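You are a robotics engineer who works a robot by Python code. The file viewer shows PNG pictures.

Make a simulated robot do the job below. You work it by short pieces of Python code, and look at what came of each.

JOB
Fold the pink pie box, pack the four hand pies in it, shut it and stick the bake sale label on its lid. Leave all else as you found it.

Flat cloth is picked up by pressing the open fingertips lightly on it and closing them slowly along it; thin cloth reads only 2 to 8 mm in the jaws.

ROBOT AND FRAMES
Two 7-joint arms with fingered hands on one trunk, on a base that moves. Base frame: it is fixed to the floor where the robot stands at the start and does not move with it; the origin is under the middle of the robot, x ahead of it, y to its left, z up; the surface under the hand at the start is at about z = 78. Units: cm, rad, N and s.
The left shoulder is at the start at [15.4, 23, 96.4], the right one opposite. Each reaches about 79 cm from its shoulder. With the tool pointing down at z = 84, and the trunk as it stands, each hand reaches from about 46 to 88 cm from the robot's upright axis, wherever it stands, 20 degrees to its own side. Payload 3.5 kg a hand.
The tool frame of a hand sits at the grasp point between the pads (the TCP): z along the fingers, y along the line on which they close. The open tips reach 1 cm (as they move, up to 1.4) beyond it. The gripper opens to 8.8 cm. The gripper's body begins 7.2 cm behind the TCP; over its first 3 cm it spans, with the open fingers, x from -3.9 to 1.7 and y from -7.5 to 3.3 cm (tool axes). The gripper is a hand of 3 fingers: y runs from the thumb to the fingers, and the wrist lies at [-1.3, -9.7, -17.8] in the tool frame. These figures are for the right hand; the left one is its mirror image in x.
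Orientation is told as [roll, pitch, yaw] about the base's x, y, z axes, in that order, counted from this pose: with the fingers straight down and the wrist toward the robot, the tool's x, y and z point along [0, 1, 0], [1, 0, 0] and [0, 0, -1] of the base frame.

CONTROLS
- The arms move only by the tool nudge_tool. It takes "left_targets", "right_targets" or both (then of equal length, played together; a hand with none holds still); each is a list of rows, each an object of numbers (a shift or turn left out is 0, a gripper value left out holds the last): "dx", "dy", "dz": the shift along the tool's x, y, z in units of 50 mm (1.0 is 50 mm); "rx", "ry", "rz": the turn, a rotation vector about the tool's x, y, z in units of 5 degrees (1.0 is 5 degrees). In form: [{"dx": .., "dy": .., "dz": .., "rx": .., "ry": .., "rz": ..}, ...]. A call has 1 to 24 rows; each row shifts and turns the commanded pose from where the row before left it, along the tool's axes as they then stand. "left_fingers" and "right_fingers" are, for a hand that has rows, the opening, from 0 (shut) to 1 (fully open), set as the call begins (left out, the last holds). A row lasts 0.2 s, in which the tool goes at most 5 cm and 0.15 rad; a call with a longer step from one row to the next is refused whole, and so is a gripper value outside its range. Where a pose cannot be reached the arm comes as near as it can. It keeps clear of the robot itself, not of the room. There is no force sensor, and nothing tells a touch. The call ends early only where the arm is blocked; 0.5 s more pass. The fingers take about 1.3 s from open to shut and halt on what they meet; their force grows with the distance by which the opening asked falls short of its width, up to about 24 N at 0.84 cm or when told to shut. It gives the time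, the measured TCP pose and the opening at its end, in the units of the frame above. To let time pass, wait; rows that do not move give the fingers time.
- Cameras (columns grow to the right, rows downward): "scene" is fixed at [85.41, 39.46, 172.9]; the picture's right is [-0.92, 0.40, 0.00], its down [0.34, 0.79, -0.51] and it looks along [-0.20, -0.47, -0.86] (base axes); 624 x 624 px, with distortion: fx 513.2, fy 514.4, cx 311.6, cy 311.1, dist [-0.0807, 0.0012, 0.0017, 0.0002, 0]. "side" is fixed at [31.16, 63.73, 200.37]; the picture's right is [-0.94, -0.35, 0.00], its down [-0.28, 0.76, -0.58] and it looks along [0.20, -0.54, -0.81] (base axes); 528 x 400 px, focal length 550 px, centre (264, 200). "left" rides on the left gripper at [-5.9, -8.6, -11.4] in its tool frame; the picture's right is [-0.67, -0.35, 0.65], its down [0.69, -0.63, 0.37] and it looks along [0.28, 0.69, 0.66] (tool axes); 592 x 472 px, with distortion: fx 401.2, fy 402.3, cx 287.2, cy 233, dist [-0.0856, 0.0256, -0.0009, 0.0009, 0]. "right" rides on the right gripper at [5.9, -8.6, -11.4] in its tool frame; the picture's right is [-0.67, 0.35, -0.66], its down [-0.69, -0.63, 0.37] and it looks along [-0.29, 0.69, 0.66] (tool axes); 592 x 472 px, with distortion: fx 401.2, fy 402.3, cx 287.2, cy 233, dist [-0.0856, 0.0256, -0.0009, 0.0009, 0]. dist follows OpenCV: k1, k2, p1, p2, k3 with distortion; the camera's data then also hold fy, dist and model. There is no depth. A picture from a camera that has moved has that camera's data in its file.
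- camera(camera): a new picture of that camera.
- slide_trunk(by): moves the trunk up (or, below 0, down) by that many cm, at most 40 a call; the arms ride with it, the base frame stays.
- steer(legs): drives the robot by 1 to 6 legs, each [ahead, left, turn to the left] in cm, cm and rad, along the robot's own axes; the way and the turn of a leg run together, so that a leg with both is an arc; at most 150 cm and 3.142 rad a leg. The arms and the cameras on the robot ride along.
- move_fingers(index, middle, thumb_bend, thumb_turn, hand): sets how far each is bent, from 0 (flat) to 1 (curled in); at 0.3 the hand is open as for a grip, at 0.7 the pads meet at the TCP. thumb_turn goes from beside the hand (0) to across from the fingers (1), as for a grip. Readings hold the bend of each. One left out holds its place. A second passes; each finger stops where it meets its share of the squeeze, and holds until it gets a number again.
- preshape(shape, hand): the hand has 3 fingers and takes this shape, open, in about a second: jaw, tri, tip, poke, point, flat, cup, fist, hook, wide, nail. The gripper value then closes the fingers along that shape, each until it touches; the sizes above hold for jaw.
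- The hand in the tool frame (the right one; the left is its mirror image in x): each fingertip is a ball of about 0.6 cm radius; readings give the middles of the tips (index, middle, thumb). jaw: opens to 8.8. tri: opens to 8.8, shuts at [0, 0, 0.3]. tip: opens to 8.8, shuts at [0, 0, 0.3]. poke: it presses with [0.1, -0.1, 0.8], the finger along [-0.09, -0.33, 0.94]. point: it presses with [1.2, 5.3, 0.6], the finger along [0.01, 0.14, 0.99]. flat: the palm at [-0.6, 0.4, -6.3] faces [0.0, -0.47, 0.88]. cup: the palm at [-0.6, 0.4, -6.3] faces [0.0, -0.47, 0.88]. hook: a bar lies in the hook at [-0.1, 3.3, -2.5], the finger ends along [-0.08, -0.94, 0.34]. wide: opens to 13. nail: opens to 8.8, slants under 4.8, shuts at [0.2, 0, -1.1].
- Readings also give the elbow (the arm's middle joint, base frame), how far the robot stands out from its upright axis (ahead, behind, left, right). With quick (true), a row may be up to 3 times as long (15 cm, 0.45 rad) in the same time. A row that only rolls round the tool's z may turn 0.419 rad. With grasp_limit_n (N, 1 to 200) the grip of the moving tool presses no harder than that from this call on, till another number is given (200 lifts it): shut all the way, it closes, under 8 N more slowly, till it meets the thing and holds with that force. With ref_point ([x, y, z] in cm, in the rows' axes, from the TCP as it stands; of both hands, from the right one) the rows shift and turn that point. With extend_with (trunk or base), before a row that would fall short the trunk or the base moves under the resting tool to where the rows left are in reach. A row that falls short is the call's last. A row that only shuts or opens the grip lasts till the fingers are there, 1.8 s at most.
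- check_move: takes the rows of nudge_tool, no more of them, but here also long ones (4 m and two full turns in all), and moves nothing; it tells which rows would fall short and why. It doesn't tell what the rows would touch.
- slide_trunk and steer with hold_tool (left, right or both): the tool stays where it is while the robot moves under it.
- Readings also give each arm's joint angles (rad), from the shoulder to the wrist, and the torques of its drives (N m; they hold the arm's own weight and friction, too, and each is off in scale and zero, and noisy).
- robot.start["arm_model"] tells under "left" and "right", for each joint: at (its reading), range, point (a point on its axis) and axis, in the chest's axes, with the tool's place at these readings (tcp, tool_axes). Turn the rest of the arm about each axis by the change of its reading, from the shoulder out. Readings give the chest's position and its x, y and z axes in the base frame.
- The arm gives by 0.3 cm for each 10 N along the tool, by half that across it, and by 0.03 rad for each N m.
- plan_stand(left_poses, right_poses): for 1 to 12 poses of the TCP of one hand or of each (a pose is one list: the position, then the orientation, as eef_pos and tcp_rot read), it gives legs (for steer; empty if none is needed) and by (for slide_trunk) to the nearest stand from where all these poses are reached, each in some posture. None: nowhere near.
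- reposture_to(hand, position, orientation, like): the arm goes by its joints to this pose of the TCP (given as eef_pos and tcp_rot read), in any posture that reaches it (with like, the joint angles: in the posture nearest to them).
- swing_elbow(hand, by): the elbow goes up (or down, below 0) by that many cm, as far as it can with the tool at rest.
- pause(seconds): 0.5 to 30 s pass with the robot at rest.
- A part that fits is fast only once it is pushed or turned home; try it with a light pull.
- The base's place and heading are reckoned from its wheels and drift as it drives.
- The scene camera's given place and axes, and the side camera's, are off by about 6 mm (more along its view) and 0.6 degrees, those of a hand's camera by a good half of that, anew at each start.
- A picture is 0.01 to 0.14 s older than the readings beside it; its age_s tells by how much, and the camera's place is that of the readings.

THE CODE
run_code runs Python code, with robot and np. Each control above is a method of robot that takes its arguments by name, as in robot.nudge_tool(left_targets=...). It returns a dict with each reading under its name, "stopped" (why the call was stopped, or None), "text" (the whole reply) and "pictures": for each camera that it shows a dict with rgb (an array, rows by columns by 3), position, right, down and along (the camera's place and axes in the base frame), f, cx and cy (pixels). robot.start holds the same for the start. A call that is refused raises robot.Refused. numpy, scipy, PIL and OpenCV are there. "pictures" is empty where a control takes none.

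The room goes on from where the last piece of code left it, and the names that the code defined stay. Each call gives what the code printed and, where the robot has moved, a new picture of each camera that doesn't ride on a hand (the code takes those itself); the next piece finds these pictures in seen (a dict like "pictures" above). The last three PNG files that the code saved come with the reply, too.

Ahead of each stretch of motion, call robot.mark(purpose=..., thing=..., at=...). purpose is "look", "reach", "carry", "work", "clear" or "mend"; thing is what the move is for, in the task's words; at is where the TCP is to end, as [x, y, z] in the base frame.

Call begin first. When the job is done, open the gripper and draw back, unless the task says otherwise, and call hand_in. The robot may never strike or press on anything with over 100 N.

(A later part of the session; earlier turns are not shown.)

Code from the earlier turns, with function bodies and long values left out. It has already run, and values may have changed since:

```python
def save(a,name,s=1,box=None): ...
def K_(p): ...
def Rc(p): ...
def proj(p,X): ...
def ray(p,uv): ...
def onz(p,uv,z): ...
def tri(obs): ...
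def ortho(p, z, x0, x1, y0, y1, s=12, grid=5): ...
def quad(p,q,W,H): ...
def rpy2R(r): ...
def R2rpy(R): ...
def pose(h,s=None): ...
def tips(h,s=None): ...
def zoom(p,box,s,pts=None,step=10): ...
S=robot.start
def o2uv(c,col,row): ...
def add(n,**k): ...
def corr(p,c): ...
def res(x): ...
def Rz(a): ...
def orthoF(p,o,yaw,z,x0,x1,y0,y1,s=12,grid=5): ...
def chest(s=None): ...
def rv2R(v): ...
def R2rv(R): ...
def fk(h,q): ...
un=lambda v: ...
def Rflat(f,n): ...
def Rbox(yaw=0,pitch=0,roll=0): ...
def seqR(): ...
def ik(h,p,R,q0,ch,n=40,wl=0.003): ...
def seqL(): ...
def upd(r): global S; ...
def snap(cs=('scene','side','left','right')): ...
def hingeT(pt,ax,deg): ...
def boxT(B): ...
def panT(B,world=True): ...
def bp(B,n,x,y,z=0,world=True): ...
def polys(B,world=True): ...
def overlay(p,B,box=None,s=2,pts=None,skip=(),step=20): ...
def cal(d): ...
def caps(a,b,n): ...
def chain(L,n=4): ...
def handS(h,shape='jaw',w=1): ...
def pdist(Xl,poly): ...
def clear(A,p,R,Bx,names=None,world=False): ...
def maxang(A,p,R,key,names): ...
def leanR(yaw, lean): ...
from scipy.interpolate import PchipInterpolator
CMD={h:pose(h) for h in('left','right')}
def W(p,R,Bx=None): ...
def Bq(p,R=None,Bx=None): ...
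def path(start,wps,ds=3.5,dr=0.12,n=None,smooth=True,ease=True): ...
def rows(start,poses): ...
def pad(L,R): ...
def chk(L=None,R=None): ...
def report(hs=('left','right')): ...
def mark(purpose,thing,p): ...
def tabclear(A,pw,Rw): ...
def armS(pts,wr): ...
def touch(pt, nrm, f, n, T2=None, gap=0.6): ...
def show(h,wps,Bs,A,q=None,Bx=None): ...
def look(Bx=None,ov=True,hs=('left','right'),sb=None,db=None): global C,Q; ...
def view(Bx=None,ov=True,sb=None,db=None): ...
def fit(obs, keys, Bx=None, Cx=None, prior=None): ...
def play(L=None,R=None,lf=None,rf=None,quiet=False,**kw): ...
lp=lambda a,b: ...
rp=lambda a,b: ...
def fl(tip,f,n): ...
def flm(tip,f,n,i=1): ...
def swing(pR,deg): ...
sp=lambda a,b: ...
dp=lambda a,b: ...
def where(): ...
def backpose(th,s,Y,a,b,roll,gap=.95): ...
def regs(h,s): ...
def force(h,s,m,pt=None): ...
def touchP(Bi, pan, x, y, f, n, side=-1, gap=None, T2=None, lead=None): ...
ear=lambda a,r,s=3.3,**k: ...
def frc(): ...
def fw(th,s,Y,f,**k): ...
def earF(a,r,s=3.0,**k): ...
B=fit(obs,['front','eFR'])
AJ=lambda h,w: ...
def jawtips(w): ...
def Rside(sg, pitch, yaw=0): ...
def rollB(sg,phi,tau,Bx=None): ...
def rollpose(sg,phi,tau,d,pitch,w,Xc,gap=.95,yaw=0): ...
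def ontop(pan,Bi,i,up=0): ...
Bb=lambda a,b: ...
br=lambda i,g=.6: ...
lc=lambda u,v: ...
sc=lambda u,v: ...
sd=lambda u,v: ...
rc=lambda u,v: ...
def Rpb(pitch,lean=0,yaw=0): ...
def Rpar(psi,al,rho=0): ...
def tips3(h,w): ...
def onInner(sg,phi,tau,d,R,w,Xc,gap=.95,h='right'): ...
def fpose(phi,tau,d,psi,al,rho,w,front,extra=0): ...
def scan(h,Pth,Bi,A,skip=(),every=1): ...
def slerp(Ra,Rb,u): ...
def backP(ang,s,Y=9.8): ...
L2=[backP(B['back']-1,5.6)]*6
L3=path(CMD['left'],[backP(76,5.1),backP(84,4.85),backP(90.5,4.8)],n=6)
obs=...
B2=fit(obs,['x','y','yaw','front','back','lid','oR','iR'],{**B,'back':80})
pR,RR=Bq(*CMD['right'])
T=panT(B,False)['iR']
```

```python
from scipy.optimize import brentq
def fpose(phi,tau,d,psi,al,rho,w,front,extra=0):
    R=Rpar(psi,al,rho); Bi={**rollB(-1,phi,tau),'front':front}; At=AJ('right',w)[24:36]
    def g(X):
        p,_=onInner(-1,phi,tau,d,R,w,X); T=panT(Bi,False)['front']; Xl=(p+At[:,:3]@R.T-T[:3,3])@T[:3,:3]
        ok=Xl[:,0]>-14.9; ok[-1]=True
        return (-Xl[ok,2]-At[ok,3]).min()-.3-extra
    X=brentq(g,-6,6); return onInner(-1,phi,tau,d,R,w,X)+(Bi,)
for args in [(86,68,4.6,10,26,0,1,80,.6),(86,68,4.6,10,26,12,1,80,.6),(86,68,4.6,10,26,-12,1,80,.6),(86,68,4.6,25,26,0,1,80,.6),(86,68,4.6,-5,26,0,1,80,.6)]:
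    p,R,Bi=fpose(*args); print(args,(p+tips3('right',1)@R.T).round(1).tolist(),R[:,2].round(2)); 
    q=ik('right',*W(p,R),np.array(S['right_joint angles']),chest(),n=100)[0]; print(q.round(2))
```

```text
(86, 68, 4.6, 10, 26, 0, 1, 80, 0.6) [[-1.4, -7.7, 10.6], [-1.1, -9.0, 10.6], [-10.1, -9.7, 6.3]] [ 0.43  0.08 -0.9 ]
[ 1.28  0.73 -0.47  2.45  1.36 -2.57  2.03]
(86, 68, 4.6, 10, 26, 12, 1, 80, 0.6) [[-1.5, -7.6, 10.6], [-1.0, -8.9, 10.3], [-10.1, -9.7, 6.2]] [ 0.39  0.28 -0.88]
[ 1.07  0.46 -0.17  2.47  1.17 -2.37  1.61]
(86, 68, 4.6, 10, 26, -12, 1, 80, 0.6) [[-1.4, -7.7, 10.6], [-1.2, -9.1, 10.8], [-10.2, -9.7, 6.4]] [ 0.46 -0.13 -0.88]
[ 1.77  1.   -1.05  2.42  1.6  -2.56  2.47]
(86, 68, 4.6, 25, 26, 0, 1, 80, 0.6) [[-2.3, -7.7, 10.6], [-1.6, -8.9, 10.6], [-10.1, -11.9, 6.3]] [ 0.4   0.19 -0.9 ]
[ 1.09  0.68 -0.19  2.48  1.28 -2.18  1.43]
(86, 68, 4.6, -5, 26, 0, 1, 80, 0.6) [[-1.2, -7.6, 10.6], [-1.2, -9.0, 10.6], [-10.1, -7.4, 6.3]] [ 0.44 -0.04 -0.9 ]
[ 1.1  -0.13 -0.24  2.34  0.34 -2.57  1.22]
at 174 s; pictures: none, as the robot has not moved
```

```python
pe,Re,_=fpose(86,68,4.8,12,26,0,1,80,.6)
Xe=(pe+tips3('right',1)[:2].mean(0)@Re.T)[0]; print(Xe)
key=np.array([(88,29,5.15),(70,19,5.1),(48,9,5),(28,6,4.9),(15,13,4.85),(12,26,4.8)])
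c=np.r_[0,np.cumsum(np.linalg.norm(np.diff(key[:,:2],axis=0),axis=1))]; fi=PchipInterpolator(c,key)
n=15; wts=np.ones(n); wts[0]=.3; wts[1]=.7; wts[-1]=.5; ts=np.cumsum(wts)/wts.sum()*c[-1]
R1=[]
for t in ts:
    ps,al,d=fi(t); R1.append(W(*onInner(-1,85.5,67.5,d,Rpar(ps,al),1,-1.2+(Xe+1.2)*t/c[-1],gap=.93)))
# the jaw opens during the first rows
R1[0]=(R1[0][0]+R1[0][1][:,1]*.6,R1[0][1])
scan('right',R1,B,AJ('right',1),skip=('iR',)); print(Bq(CMD['right'][0]).round(2)); print(chk(None,R1)['text'][:400])
```

```text
-1.3365798001872644
0 [ -1.7 -11.8   8.8] [('oR', (3.06, 35)), ('sR', (3.06, 35))] tab 6.05 ik 0.0 [ 1.1  0.9 -0.1  1.7  2.3 -1.6 -0.1]
1 [ -2.  -12.4   8.8] [('oR', (3.69, 35)), ('sR', (3.69, 35))] tab 6.3 ik 0.0 [ 1.1  0.9 -0.1  1.8  2.2 -1.6 -0.1]
2 [ -2.5 -12.4   9. ] [('oR', (3.71, 35)), ('sR', (3.71, 35))] tab 7.07 ik 0.0 [ 1.1  1.  -0.1  1.9  2.1 -1.5  0.1]
3 [ -3.1 -12.3   9.3] [('oR', (3.65, 35)), ('sR', (3.65, 35))] tab 7.87 ik 0.0 [ 1.1  1.  -0.1  2.   2.  -1.5  0.3]
4 [ -3.6 -12.2   9.6] [('oR', (3.54, 35)), ('sR', (3.54, 35))] tab 8.69 ik 0.0 [ 1.2  1.1 -0.2  2.   1.9 -1.5  0.4]
5 [ -4.  -12.    9.9] [('oR', (3.37, 35)), ('sR', (3.37, 35))] tab 9.49 ik 0.0 [ 1.2  1.1 -0.3  2.1  1.9 -1.6  0.6]
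6 [ -4.5 -11.7  10.1] [('sR', (3.07, 35)), ('oR', (3.13, 35))] tab 10.15 ik 0.0 [ 1.3  1.2 -0.3  2.1  1.8 -1.6  0.8]
7 [ -4.9 -11.4  10.3] [('sR', (2.77, 35)), ('oR', (2.85, 35))] tab 10.33 ik 0.0 [ 1.4  1.2 -0.4  2.2  1.8 -1.7  1. ]
8 [ -5.3 -11.   10.4] [('sR', (2.69, 35)), ('oR', (2.79, 35))] tab 10.34 ik 0.0 [ 1.5  1.2 -0.5  2.2  1.8 -1.7  1.3]
9 [ -5.6 -10.5  10.5] [('front', (2.75, 35)), ('sR', (2.84, 35))] tab 10.34 ik 0.0 [ 1.6  1.2 -0.6  2.2  1.8 -1.8  1.5]
10 [ -5.9 -10.   10.4] [('front', (2.54, 35)), ('eFR', (2.76, 35))] tab 10.35 ik 0.0 [ 1.6  1.2 -0.7  2.3  1.7 -1.9  1.7]
11 [-6.1 -9.5 10.1] [('front', (2.17, 35)), ('eFR', (2.42, 35))] tab 10.36 ik 0.0 [ 1.7  1.2 -0.8  2.3  1.7 -2.   1.9]
12 [-6.1 -9.2  9.7] [('front', (1.61, 35)), ('eFR', (2.02, 35))] tab 9.54 ik 0.0 [ 1.7  1.2 -0.8  2.4  1.6 -2.   2. ]
13 [-6.  -9.1  9.1] [('front', (0.91, 35)), ('eFR', (1.53, 35))] tab 8.38 ik 0.0 [ 1.6  1.1 -0.8  2.4  1.4 -2.1  2.1]
14 [-5.8 -9.   8.8] [('front', (0.68, 34)), ('eFR', (1.38, 35))] tab 7.7 ik 0.0 [ 1.6  1.1 -0.8  2.5  1.3 -2.1  2.1]
[ -1.4  -11.6    9.33]
every row is in reach
right fingertips at the last pose, as now bent (base frame): [[29.6, -39.4, 88.4], [28.9, -40.6, 88.4], [23.7, -36.4, 85.2]]
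every row is in reach
right fingertips at the last pose, as now bent (base frame): [[29.6, -39.4, 88.4], [28.9, -40.6, 88.4], [23.7, -36.4, 85.2]]
at 174 s; pictures: scene, side
```

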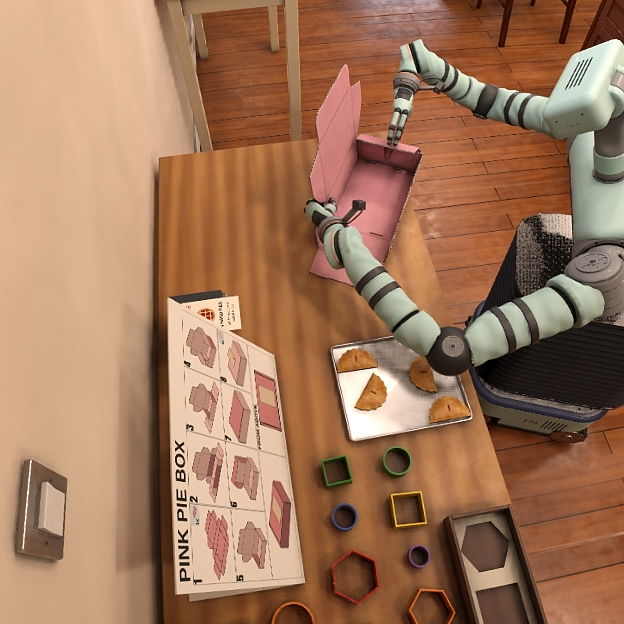

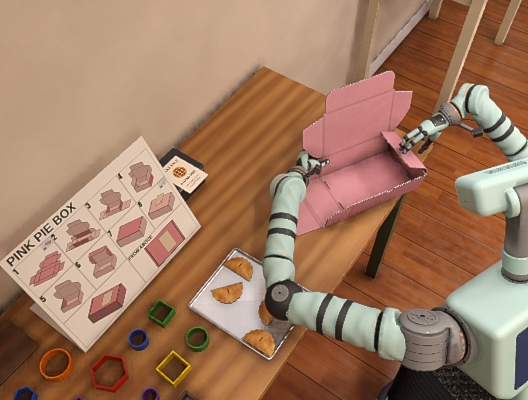

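```python
R1=[(p+[0,0,.12],R) for p,R in R1]
mark('reach','front wall of the pie box',R1[-1][0])
play(None,R1,rf=1); frc(); look()
```

```text
EXTRA {"right joints allow a turn about the tool's z of": [0.349, -5.76]}
left tcp(box) [8.41 9.77 5.2 ] err [-0.14  0.29  0.5 ] rot [-0.2  0.   0.1] w 0.03 bend [0.71, 0.71, 0.7, 1.0] 
   tips [[8.85, 9.22, 5.62], [8.73, 9.75, 4.41], [7.93, 9.55, 5.31]] 
   q [1.445, 0.96, -0.824, 1.438, 2.025, -0.668, 0.852] tau [12.22, 5.76, 2.82, 0.54, -0.18, -0.95, -0.35] elbow [-26.  40.   9.]
right tcp(box) [-5.94 -8.92  8.71] err [-0.09  0.12 -0.22] rot [-0.3 -0.2 -0.3] w 8.42 bend [0.4, 0.3, 0.33, 0.97] 
   tips [[-2.42, -7.65, 10.03], [-1.25, -8.76, 10.65], [-10.3, -9.82, 6.39]] 
   q [1.634, 1.122, -0.901, 2.484, 1.319, -2.114, 2.176] tau [10.35, 3.31, 4.44, 0.06, -0.19, -0.13, 0.02] elbow [-17. -41.  16.]
F right (box axes) [-2.6 -1.  -0.1] F left [-3.4  2.5 -6.5]
at 178 s; pictures: scene, side, a.png, b.png
```

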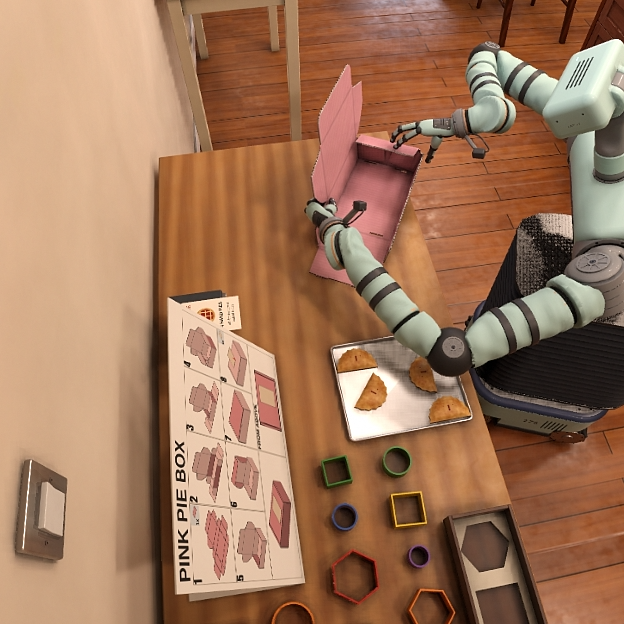

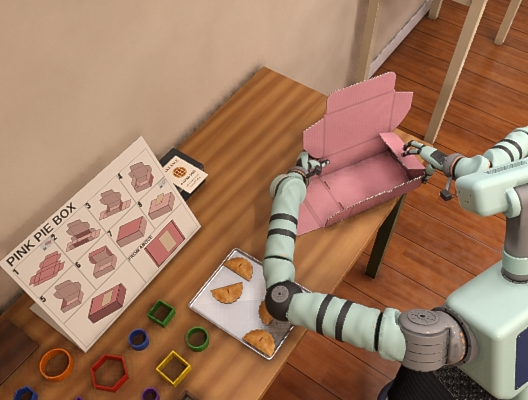

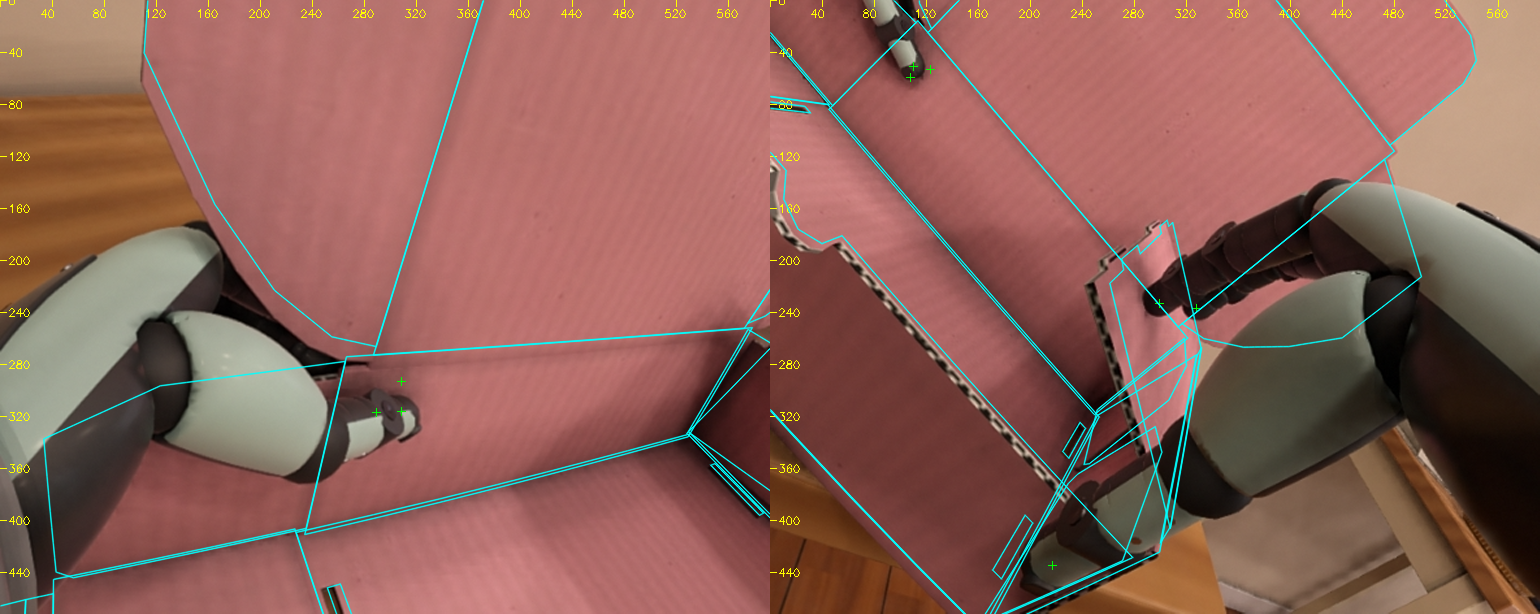

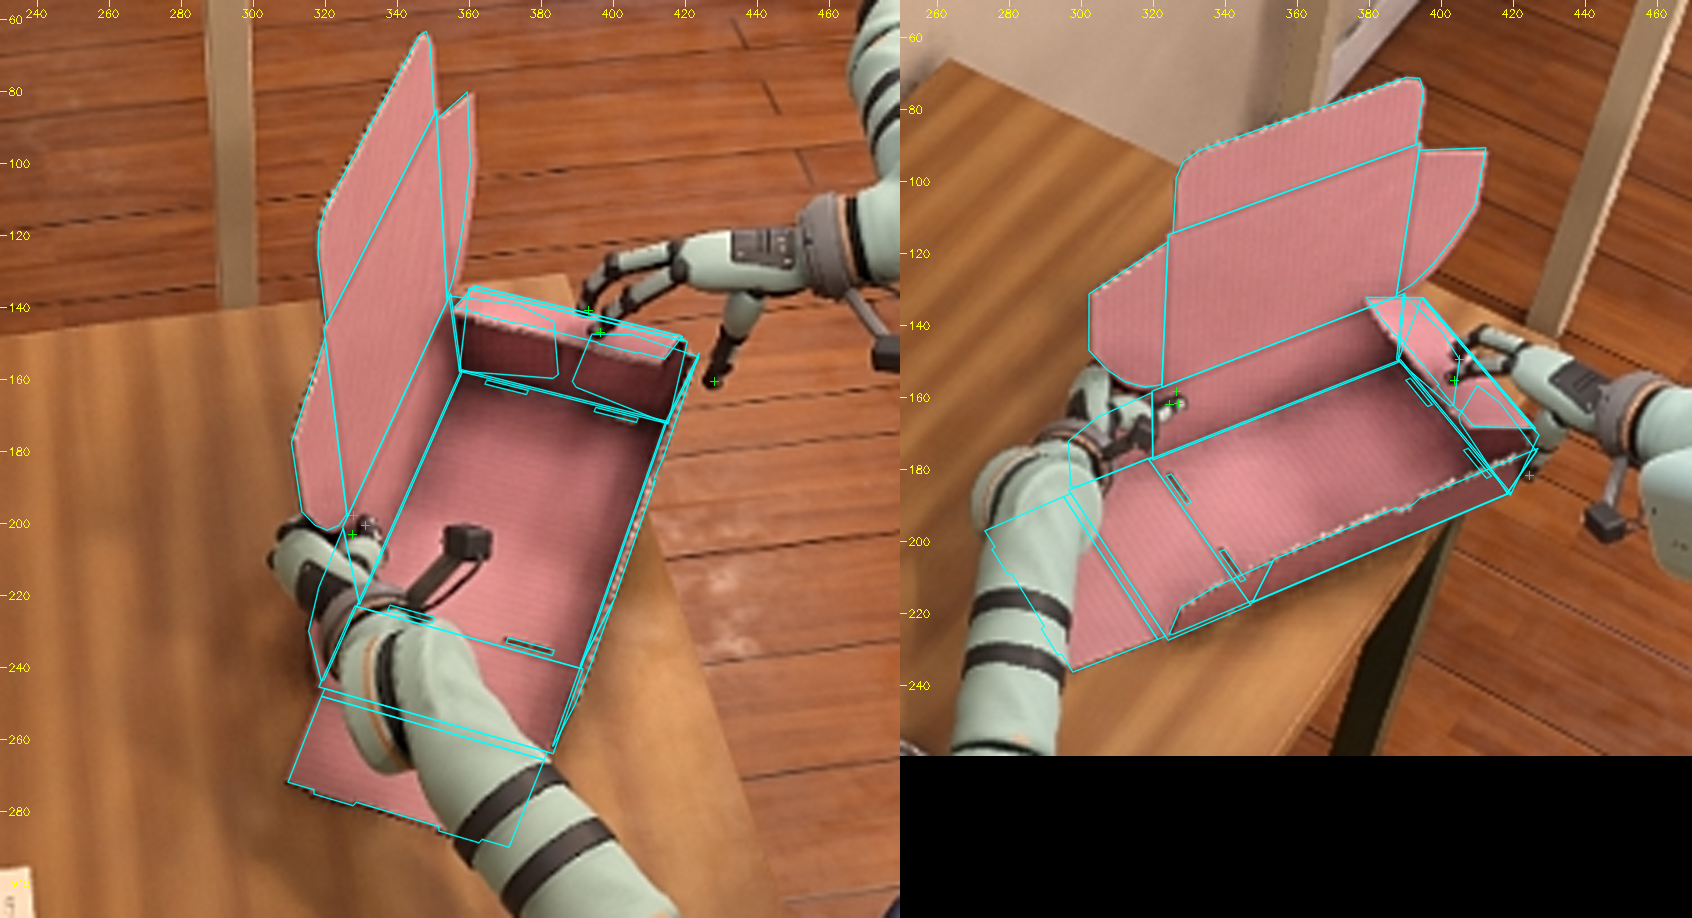

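```python
pR,RR=Bq(*CMD['right']); pL,RL=Bq(*CMD['left'])
tT=(tips('right')-pose('right')[0])@pose('right')[1]; print(tT.round(2))
R2=path(CMD['right'],[W(pR+[1.95,0.1,-.15],RR)],n=4)
L2=path(CMD['left'],[W(pL+[-.8,0,.15],RL)],n=4)
mark('work','front and back walls of the pie box',R2[-1][0])
play(L2,R2); frc()
B.update(front=89,back=89,lid=3,oR=88,iR=42); look()
```

```text
[[ 0.52  3.91  0.44]
 [-0.81  5.    0.3 ]
 [ 0.01 -5.02  0.12]]
EXTRA {"left joints allow a turn about the tool's z of": [1.396, -1.92], "right joints allow a turn about the tool's z of": [0.349, -5.585]}
left tcp(box) [7.79 9.63 5.25] err [0.04 0.15 0.4 ] rot [-0.1 -0.2  0.2] w 0.03 bend [0.71, 0.7, 0.7, 1.0] 
   tips [[8.06, 9.16, 5.57], [8.24, 9.62, 4.35], [7.19, 9.44, 5.2]] 
   q [1.438, 0.983, -0.833, 1.48, 2.002, -0.651, 0.881] tau [12.62, 5.85, 3.22, 1.01, -0.07, -0.86, -0.26] elbow [-27.  41.   9.]
right tcp(box) [-4.04 -8.77  8.55] err [-0.14  0.16 -0.23] rot [-0.3  0.  -0.1] w 7.85 bend [0.37, 0.3, 0.35, 0.98] 
   tips [[-0.3, -7.54, 10.01], [0.65, -8.6, 10.47], [-8.48, -9.68, 6.26]] 
   q [1.609, 1.119, -0.888, 2.423, 1.258, -2.033, 2.086] tau [10.59, 3.83, 5.01, -0.59, -0.61, -0.21, -0.05] elbow [-17. -41.  15.]
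F right (box axes) [0.7 0.1 0.2] F left [-4.   2.2 -5.4]
at 179 s; pictures: scene, side, a.png, b.png
```

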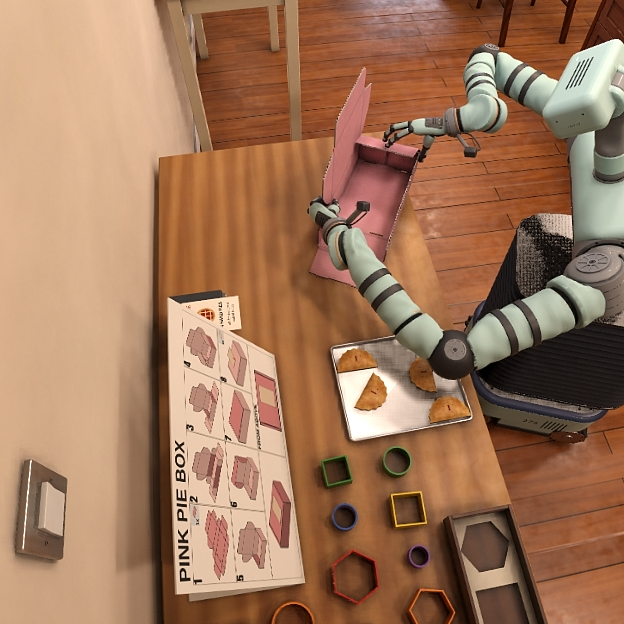

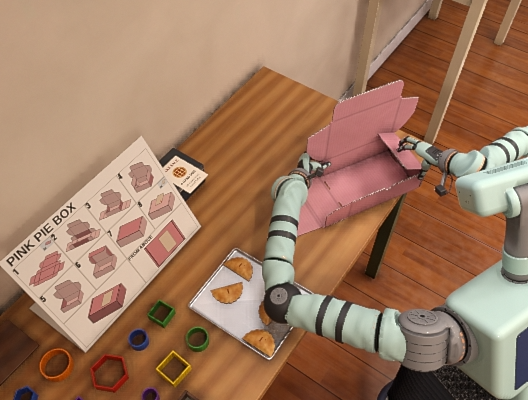

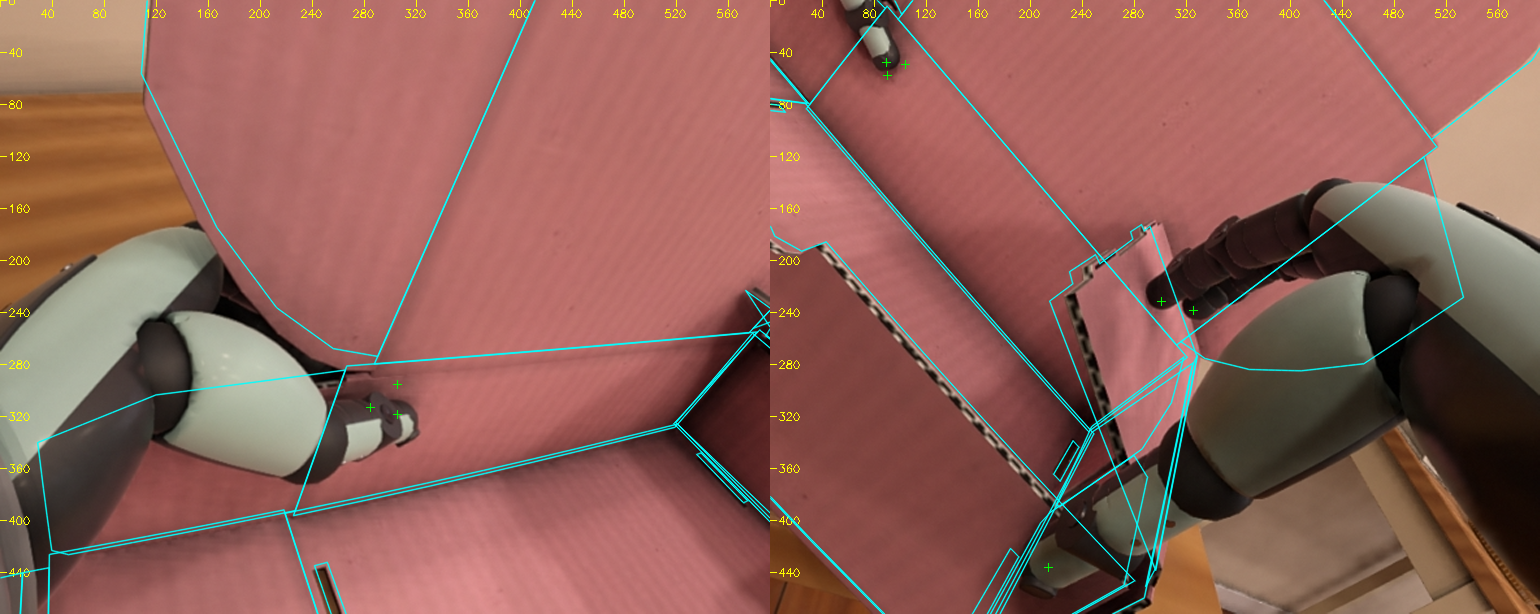

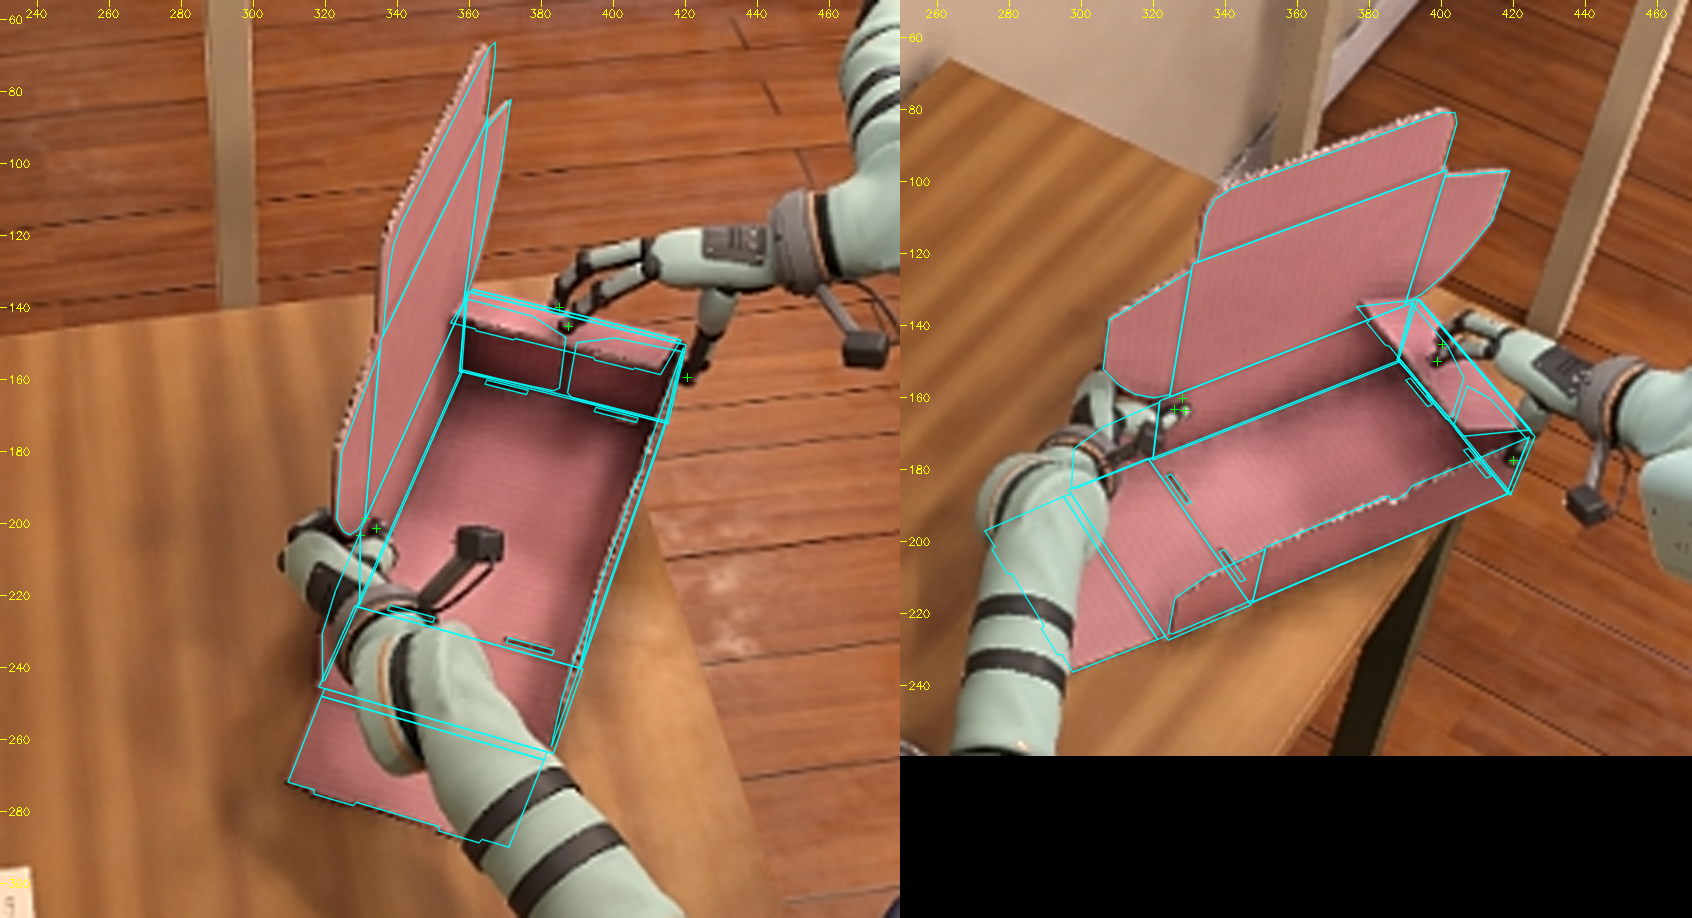

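```python
B.update(oR=86,iR=40,back=88.5)
off=np.array([.08,-.15,.2]); wps=[]
for args in [(88,80,4.8,13,24,-2,1,89.5),(90,94,4.8,15,20,-5,1,89.5),(90,107,4.8,16,16,-8,1,89.5),(90,119,4.8,16,13,-10,1,89.5)]:
    p,R,Bi=fpose(*args); print(args,(p+tips3('right',1)@R.T).round(1).tolist()); show('right',[(p,R)],[Bi],AJ('right',1)); wps.append(W(p+off,R))
R3=path(CMD['right'],wps[:2],ds=.7,dr=.05); R4=path(R3[-1],wps[2:],ds=.6,dr=.05)
r=chk(None,R3+R4); print(len(R3),len(R4))
if 'every row is in reach' in r:
    mark('work','right inner wall of the pie box',R4[-1][0])
    play(None,R3,quiet=True); frc(); report(('right',))
    e=Bq(pose('right')[0])-Bq(CMD['right'][0])
    if e[2]<.25:
        play(None,R4); frc(); B.update(oR=90,sR=59,iR=60)
    else: B.update(oR=90,sR=45,iR=45)
look()
```

```text
(88, 80, 4.8, 13, 24, -2, 1, 89.5) [[0.3, -6.5, 9.5], [0.7, -7.8, 9.5], [-8.4, -9.0, 5.5]]
[-4.1 -8.   7.7] [('front', (0.1, 35)), ('iR', (0.2, 11)), ('eFR', (1.9, 35))] tab (5.89, 35) ik 0.0 [ 1.6  1.1 -0.9  2.4  1.3 -2.   2.1]
(90, 94, 4.8, 15, 20, -5, 1, 89.5) [[0.4, -5.8, 7.9], [0.9, -7.1, 8.0], [-8.5, -8.7, 4.6]]
[-4.  -7.5  6.5] [('front', (0.05, 30)), ('iR', (0.16, 23)), ('eFR', (2.22, 35))] tab (5.03, 35) ik 0.0 [ 1.6  1.  -1.   2.3  1.3 -2.1  2. ]
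(90, 107, 4.8, 16, 16, -8, 1, 89.5) [[0.4, -5.7, 6.8], [0.8, -7.1, 7.0], [-8.7, -8.8, 4.2]]
[-4.1 -7.5  5.8] [('front', (0.1, 30)), ('iR', (0.15, 23)), ('eFR', (2.15, 35))] tab (4.81, 35) ik 0.0 [ 1.7  1.  -1.   2.3  1.4 -2.1  2. ]
(90, 119, 4.8, 16, 13, -10, 1, 89.5) [[0.3, -5.9, 5.8], [0.7, -7.2, 6.1], [-8.9, -9.0, 3.7]]
[-4.3 -7.6  5.1] [('front', (0.1, 29)), ('iR', (0.15, 23)), ('eFR', (2.13, 35))] tab (4.6, 35) ik 0.0 [ 1.7  1.  -1.   2.3  1.5 -2.1  2. ]
every row is in reach
right fingertips at the last pose, as now bent (base frame): [[32.3, -39.8, 84.0], [32.4, -41.3, 84.6], [24.1, -36.0, 82.3]]
5 4
EXTRA {"right joints allow a turn about the tool's z of": [0.524, -2.967]}
F right (box axes) [ 1.   0.9 -0.9] F left [-4.   2.2 -7.6]
right tcp(box) [-4.01 -7.36  6.55] err [-0.1   0.28 -0.16] rot [-0.3 -0.  -0.2] w 7.48 bend [0.38, 0.3, 0.38, 0.98] 
   tips [[-0.19, -5.94, 7.57], [0.82, -6.94, 8.05], [-8.22, -8.43, 4.81]] 
   q [1.658, 1.04, -0.951, 2.344, 1.361, -2.1, 2.059] tau [10.22, 4.05, 4.93, -0.31, -0.44, -0.01, -0.02] elbow [-16. -39.  15.]
EXTRA {"right joints allow a turn about the tool's z of": [0.524, -2.618]}
left tcp(box) [7.62 9.61 5.43] err [-0.13  0.12  0.58] rot [-0.3 -0.2  0.2] w 0.03 bend [0.71, 0.71, 0.7, 1.0] 
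   tips [[8.07, 9.07, 5.76], [8.11, 9.67, 4.4], [7.09, 9.43, 5.26]] 
   q [1.44, 0.983, -0.831, 1.48, 2.002, -0.651, 0.881] tau [11.07, 5.85, 2.0, 0.29, -0.2, -1.24, -0.42] elbow [-27.  41.   9.]
right tcp(box) [-4.19 -7.71  5.17] err [ 0.01  0.07 -0.09] rot [-0.2 -0.2 -0.3] w 7.94 bend [0.38, 0.3, 0.35, 0.97] 
   tips [[-0.64, -6.18, 5.5], [0.76, -7.19, 6.16], [-8.89, -9.05, 3.97]] 
   q [1.717, 1.007, -1.007, 2.281, 1.508, -2.175, 2.054] tau [10.11, 4.3, 4.67, -0.26, -0.05, -0.12, -0.09] elbow [-15. -38.  16.]
F right (box axes) [-0.5 -1.3 -1.8] F left [-4.1  3.1 -7.8]
at 185 s; pictures: scene, side, a.png, b.png
```

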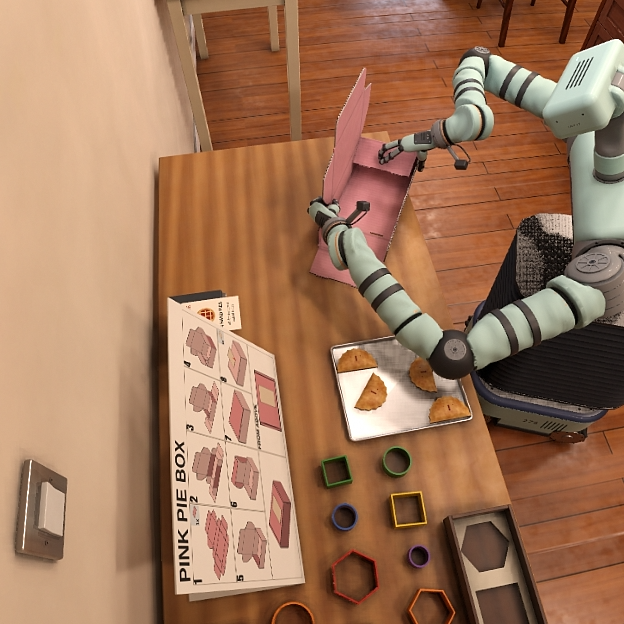

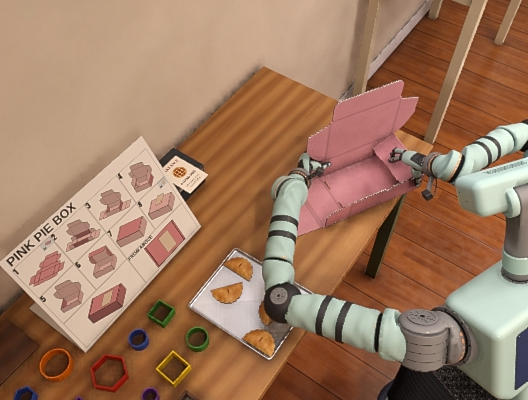

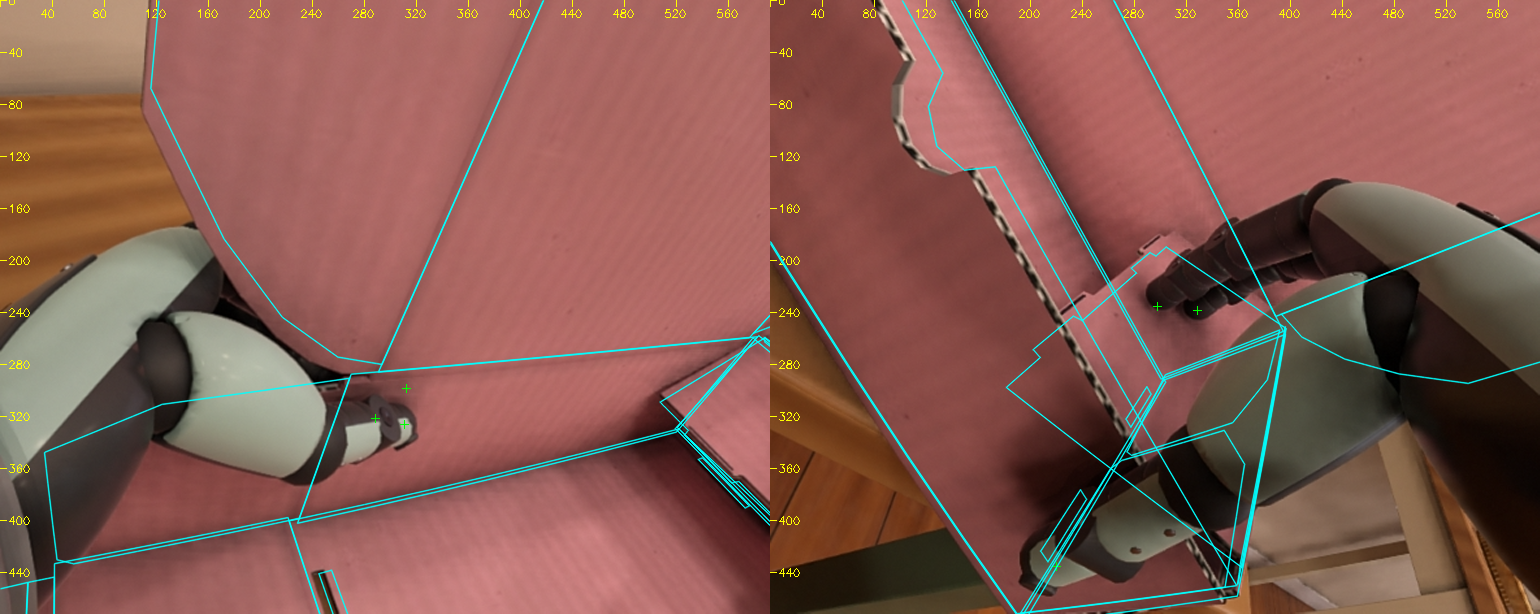

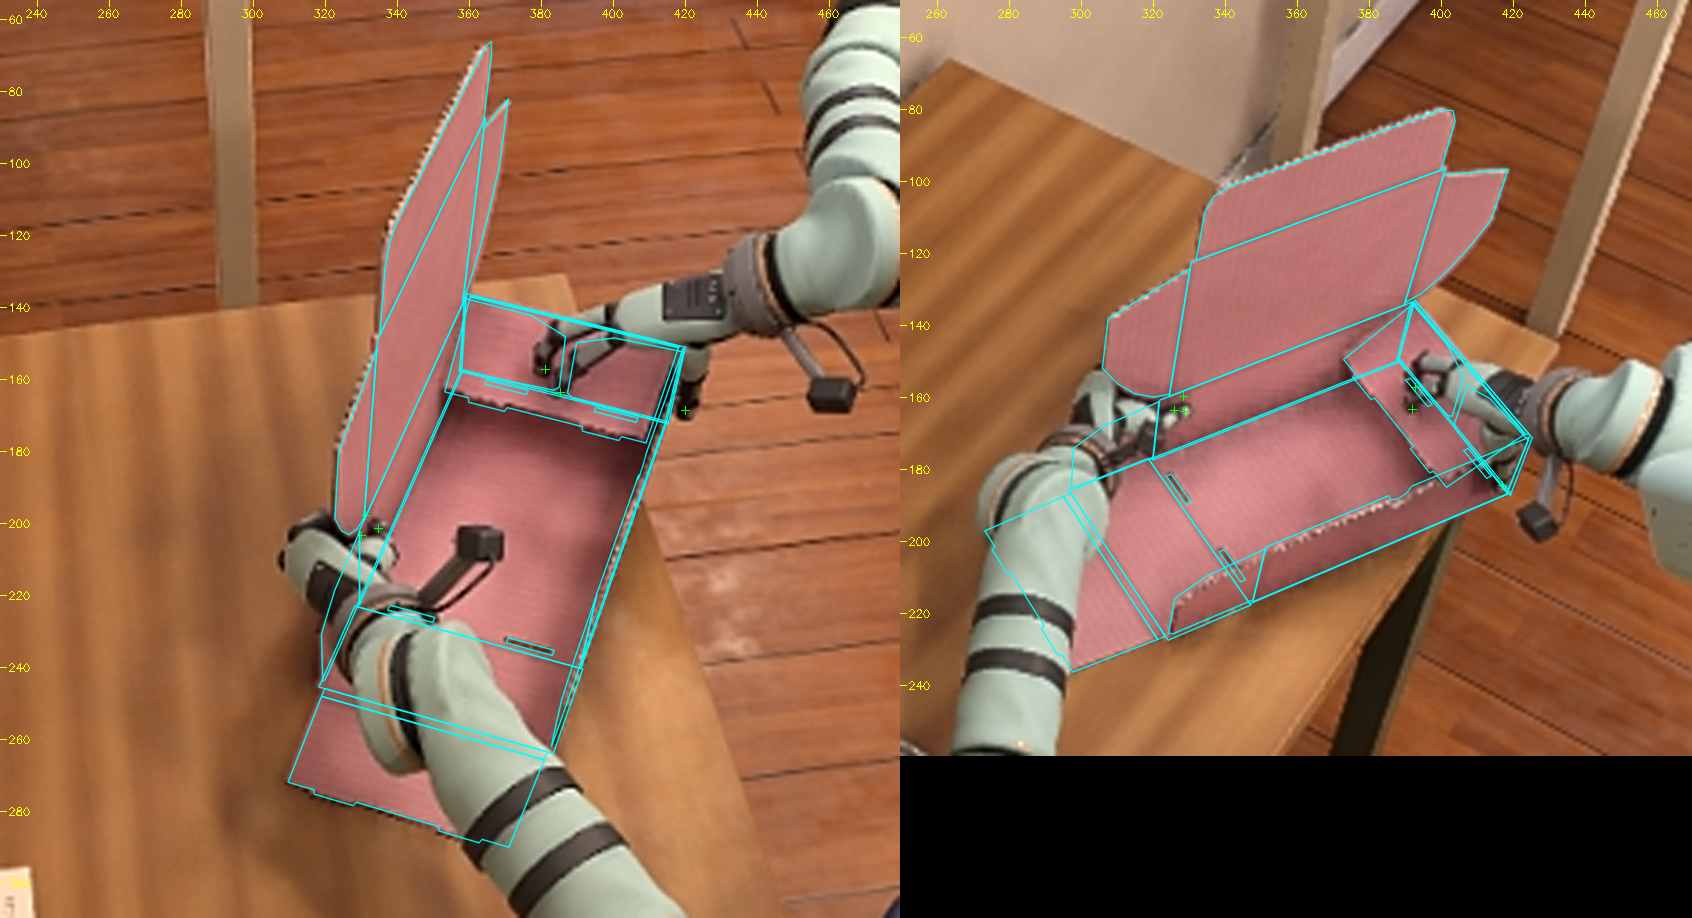

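```python
B.update(front=86.5,back=88.5,oR=90,sR=58,iR=60)
T=panT(B,False)['iR']; print('tips in panel',((Bq(tips('right'))-T[:3,3])@T[:3,:3]).round(2))
# psi, al, rho, tau, d, X
key=np.array([(16,13,-10,119,4.8,.5),(17,0,-10,120,4.8,-.3),(22,-13,-9,121,4.8,-.9),(36,-17,-6,122,4.8,-1.1),(56,-10,-3,124,4.8,-1.1),(75,0,0,131,4.7,-1),(90,5,0,140,4.6,-1)])
c=np.r_[0,np.cumsum(np.linalg.norm(np.diff(key[:,:3],axis=0),axis=1))]; fi=PchipInterpolator(c,key)
n=16; wts=np.ones(n); wts[0]=.7; wts[-1]=.6; ts=np.cumsum(wts)/wts.sum()*c[-1]
R5=[];ws=[];Bs=[]; k0=10
for i,t in enumerate(ts):
    ps,al,rho,tau,d,X=fi(t); w=1 if i<k0 else max(.45,1-.154*(i-k0+.8))
    p,R=onInner(-1,90,tau,d,Rpar(ps,al,rho),w,X); R5.append(W(p+off*[1,.5,.5],R)); ws.append(w); Bs.append(rollB(-1,90,tau))
q=np.array(S['right_joint angles'])
for (pw,Rw),w,Bi in zip(R5,ws,Bs):
    p,R=Bq(pw,Rw); cc=clear(AJ('right',w),p,R,Bi); cc=sorted(cc.items(),key=lambda k:k[1][0])[:3]; q=ik('right',pw,Rw,q,chest())[0]
    print(round(w,2),(p+tips3('right',w)@R.T).round(1).tolist(),cc,q.round(1))
print(chk(None,R5)['text'][:50])
```

```text
tips in panel [[ -0.64 -24.89  -0.85]
 [  0.76 -23.69  -0.96]
 [ -8.89 -23.08   1.85]]
1 [[0.0, -5.9, 5.9], [0.5, -7.3, 6.1], [-9.3, -9.1, 4.6]] [('front', (0.01, 30)), ('iR', (0.2, 23)), ('eFR', (2.03, 35))] [ 1.8  1.  -1.   2.2  1.6 -2.1  2. ]
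1 [[-0.4, -6.0, 5.9], [0.1, -7.3, 6.1], [-9.7, -9.3, 5.7]] [('iR', (0.2, 23)), ('front', (0.53, 31)), ('eFR', (2.13, 35))] [ 1.8  1.  -1.1  2.2  1.7 -2.1  1.9]
1 [[-0.7, -6.0, 5.9], [-0.2, -7.3, 6.0], [-9.9, -9.5, 6.9]] [('iR', (0.2, 23)), ('front', (1.01, 33)), ('eFR', (2.09, 35))] [ 1.9  1.  -1.1  2.1  1.9 -2.1  1.8]
1 [[-1.1, -6.0, 5.8], [-0.4, -7.2, 6.0], [-9.9, -9.9, 7.9]] [('iR', (0.2, 23)), ('front', (1.41, 35)), ('eFR', (2.08, 35))] [ 1.9  1.  -1.1  2.   2.  -2.   1.7]
1 [[-1.3, -6.0, 5.8], [-0.5, -7.2, 5.9], [-9.7, -10.5, 8.4]] [('iR', (0.2, 23)), ('front', (1.51, 35)), ('eFR', (1.9, 35))] [ 1.9  1.  -1.1  2.   2.  -2.   1.6]
1 [[-1.4, -6.1, 5.8], [-0.6, -7.2, 5.9], [-9.2, -11.4, 8.7]] [('iR', (0.2, 23)), ('front', (1.41, 35)), ('eFR', (1.61, 35))] [ 1.9  1.1 -1.1  1.9  2.1 -2.   1.4]
1 [[-1.5, -6.1, 5.8], [-0.5, -7.2, 5.8], [-8.6, -12.4, 8.7]] [('iR', (0.19, 23)), ('front', (1.34, 35)), ('oR', (1.39, 35))] [ 1.9  1.1 -1.   1.9  2.1 -1.9  1.3]
1 [[-1.5, -6.2, 5.7], [-0.5, -7.1, 5.8], [-8.0, -13.2, 8.4]] [('iR', (0.19, 23)), ('oR', (1.37, 35)), ('sR', (1.46, 35))] [ 1.8  1.1 -1.   1.9  2.1 -1.8  1.1]
1 [[-1.6, -6.3, 5.7], [-0.4, -7.1, 5.7], [-7.3, -14.1, 7.9]] [('iR', (0.19, 23)), ('oR', (1.71, 34)), ('sR', (1.71, 34))] [ 1.7  1.1 -0.9  1.9  2.  -1.8  1. ]
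1 [[-1.6, -6.4, 5.6], [-0.4, -7.1, 5.6], [-6.6, -14.8, 7.3]] [('iR', (0.19, 23)), ('oR', (2.07, 33)), ('sR', (2.07, 33))] [ 1.7  1.2 -0.8  1.9  2.  -1.7  0.8]
0.88 [[-1.6, -6.5, 5.5], [-0.4, -7.1, 5.4], [-5.3, -14.5, 6.6]] [('iR', (0.19, 23)), ('oR', (1.63, 31)), ('sR', (1.63, 31))] [ 1.6  1.1 -0.8  1.9  2.  -1.6  0.6]
0.72 [[-1.6, -6.7, 5.3], [-0.3, -7.2, 5.3], [-4.0, -13.8, 5.8]] [('iR', (0.18, 23)), ('oR', (0.97, 31)), ('sR', (0.97, 31))] [ 1.5  1.1 -0.7  1.9  2.  -1.6  0.4]
0.57 [[-1.6, -6.9, 5.1], [-0.2, -7.2, 5.0], [-2.8, -13.0, 5.2]] [('iR', (0.18, 23)), ('oR', (0.34, 30)), ('sR', (0.34, 30))] [ 1.5  1.1 -0.7  1.8  2.1 -1.6  0.3]
0.45 [[-1.6, -7.1, 4.8], [-0.2, -7.3, 4.8], [-2.0, -12.3, 4.7]] [('oR', (-0.18, 35)), ('sR', (-0.14, 30)), ('eFR', (0.12, 35))] [ 1.5  1.1 -0.6  1.8  2.1 -1.6  0.1]
0.45 [[-1.6, -7.5, 4.6], [-0.2, -7.5, 4.5], [-1.5, -12.6, 4.2]] [('oR', (0.15, 35)), ('iR', (0.16, 23)), ('sR', (0.34, 29))] [ 1.4  1.  -0.6  1.7  2.2 -1.6 -0. ]
0.45 [[-1.6, -7.7, 4.4], [-0.2, -7.6, 4.3], [-1.1, -12.8, 4.0]] [('iR', (0.15, 11)), ('oR', (0.33, 35)), ('sR', (0.54, 29))] [ 1.4  1.  -0.5  1.7  2.3 -1.7 -0.1]
every row is in reach
right fingertips at the last pose, as now bent (base frame): [[31.9, -38.3, 82.8], [33.1, -39.1, 82.8], [25.5, -45.8, 82.2]]
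every row is in reach
right fingertips at the last
at 186 s; pictures: scene, side
```

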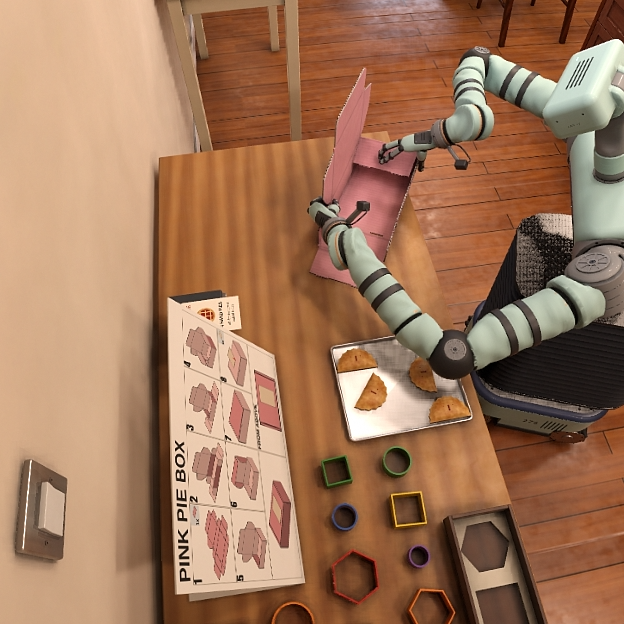

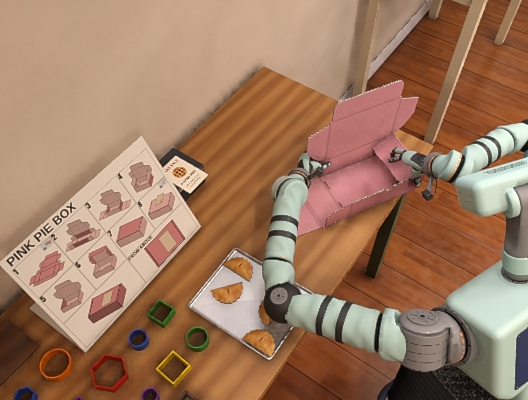

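```python
R5=[]
for i,t in enumerate(ts):
    ps,al,rho,tau,d,X=fi(t); w=1 if i<k0 else max(.52,1-.154*(i-k0+.8))
    p,R=onInner(-1,90,tau,d,Rpar(ps,al,rho),w,X); R5.append(W(p+off*[1,.5,.5],R))
mark('work','right inner wall of the pie box',R5[-1][0])
play(None,R5[:k0],quiet=True); report(('right',)); Qa=snap()
play(None,R5[k0:],rf=.52); frc()
B.update(sR=70,iR=70); look()
```

```text
EXTRA {"right joints allow a turn about the tool's z of": [2.269, -1.222]}
right tcp(box) [ -3.9  -10.38   6.51] err [-0.04  0.28 -0.17] rot [-0.3 -0.2 -0. ] w 8.62 bend [0.31, 0.3, 0.3, 0.97] 
   tips [[-1.73, -6.14, 5.38], [-0.32, -6.69, 5.41], [-6.64, -14.52, 7.32]] 
   q [1.518, 0.998, -0.564, 1.941, 2.039, -2.004, 0.92] tau [11.17, 5.57, 4.85, 0.39, -0.19, -0.07, -0.07] elbow [-16. -40.  12.]
EXTRA {"right joints allow a turn about the tool's z of": [2.269, -0.873]}
left tcp(box) [7.62 9.62 5.38] err [-0.13  0.14  0.53] rot [-0.3 -0.1  0.2] w 0.03 bend [0.71, 0.71, 0.7, 1.0] 
   tips [[7.96, 9.29, 5.7], [7.9, 9.76, 4.51], [7.09, 9.44, 5.21]] 
   q [1.44, 0.984, -0.833, 1.482, 2.002, -0.651, 0.887] tau [11.91, 6.02, 2.59, 0.44, -0.2, -1.0, -0.37] elbow [-27.  41.   9.]
right tcp(box) [ -1.13 -10.2    4.2 ] err [-0.01  0.32 -0.17] rot [-0.1  0.  -0. ] w 4.25 bend [0.5, 0.49, 0.51, 1.0] 
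   tips [[-1.61, -7.39, 4.06], [-0.3, -7.3, 4.16], [-1.09, -12.71, 3.67]] 
   q [1.309, 0.829, -0.281, 1.679, 2.224, -1.958, 0.089] tau [12.5, 6.78, 4.2, 1.78, -0.02, -0.13, -0.04] elbow [-17. -38.   5.]
F right (box axes) [-0.1 -2.  -1.2] F left [-3.5  2.8 -6.8]
at 191 s; pictures: scene, side, a.png, b.png
```

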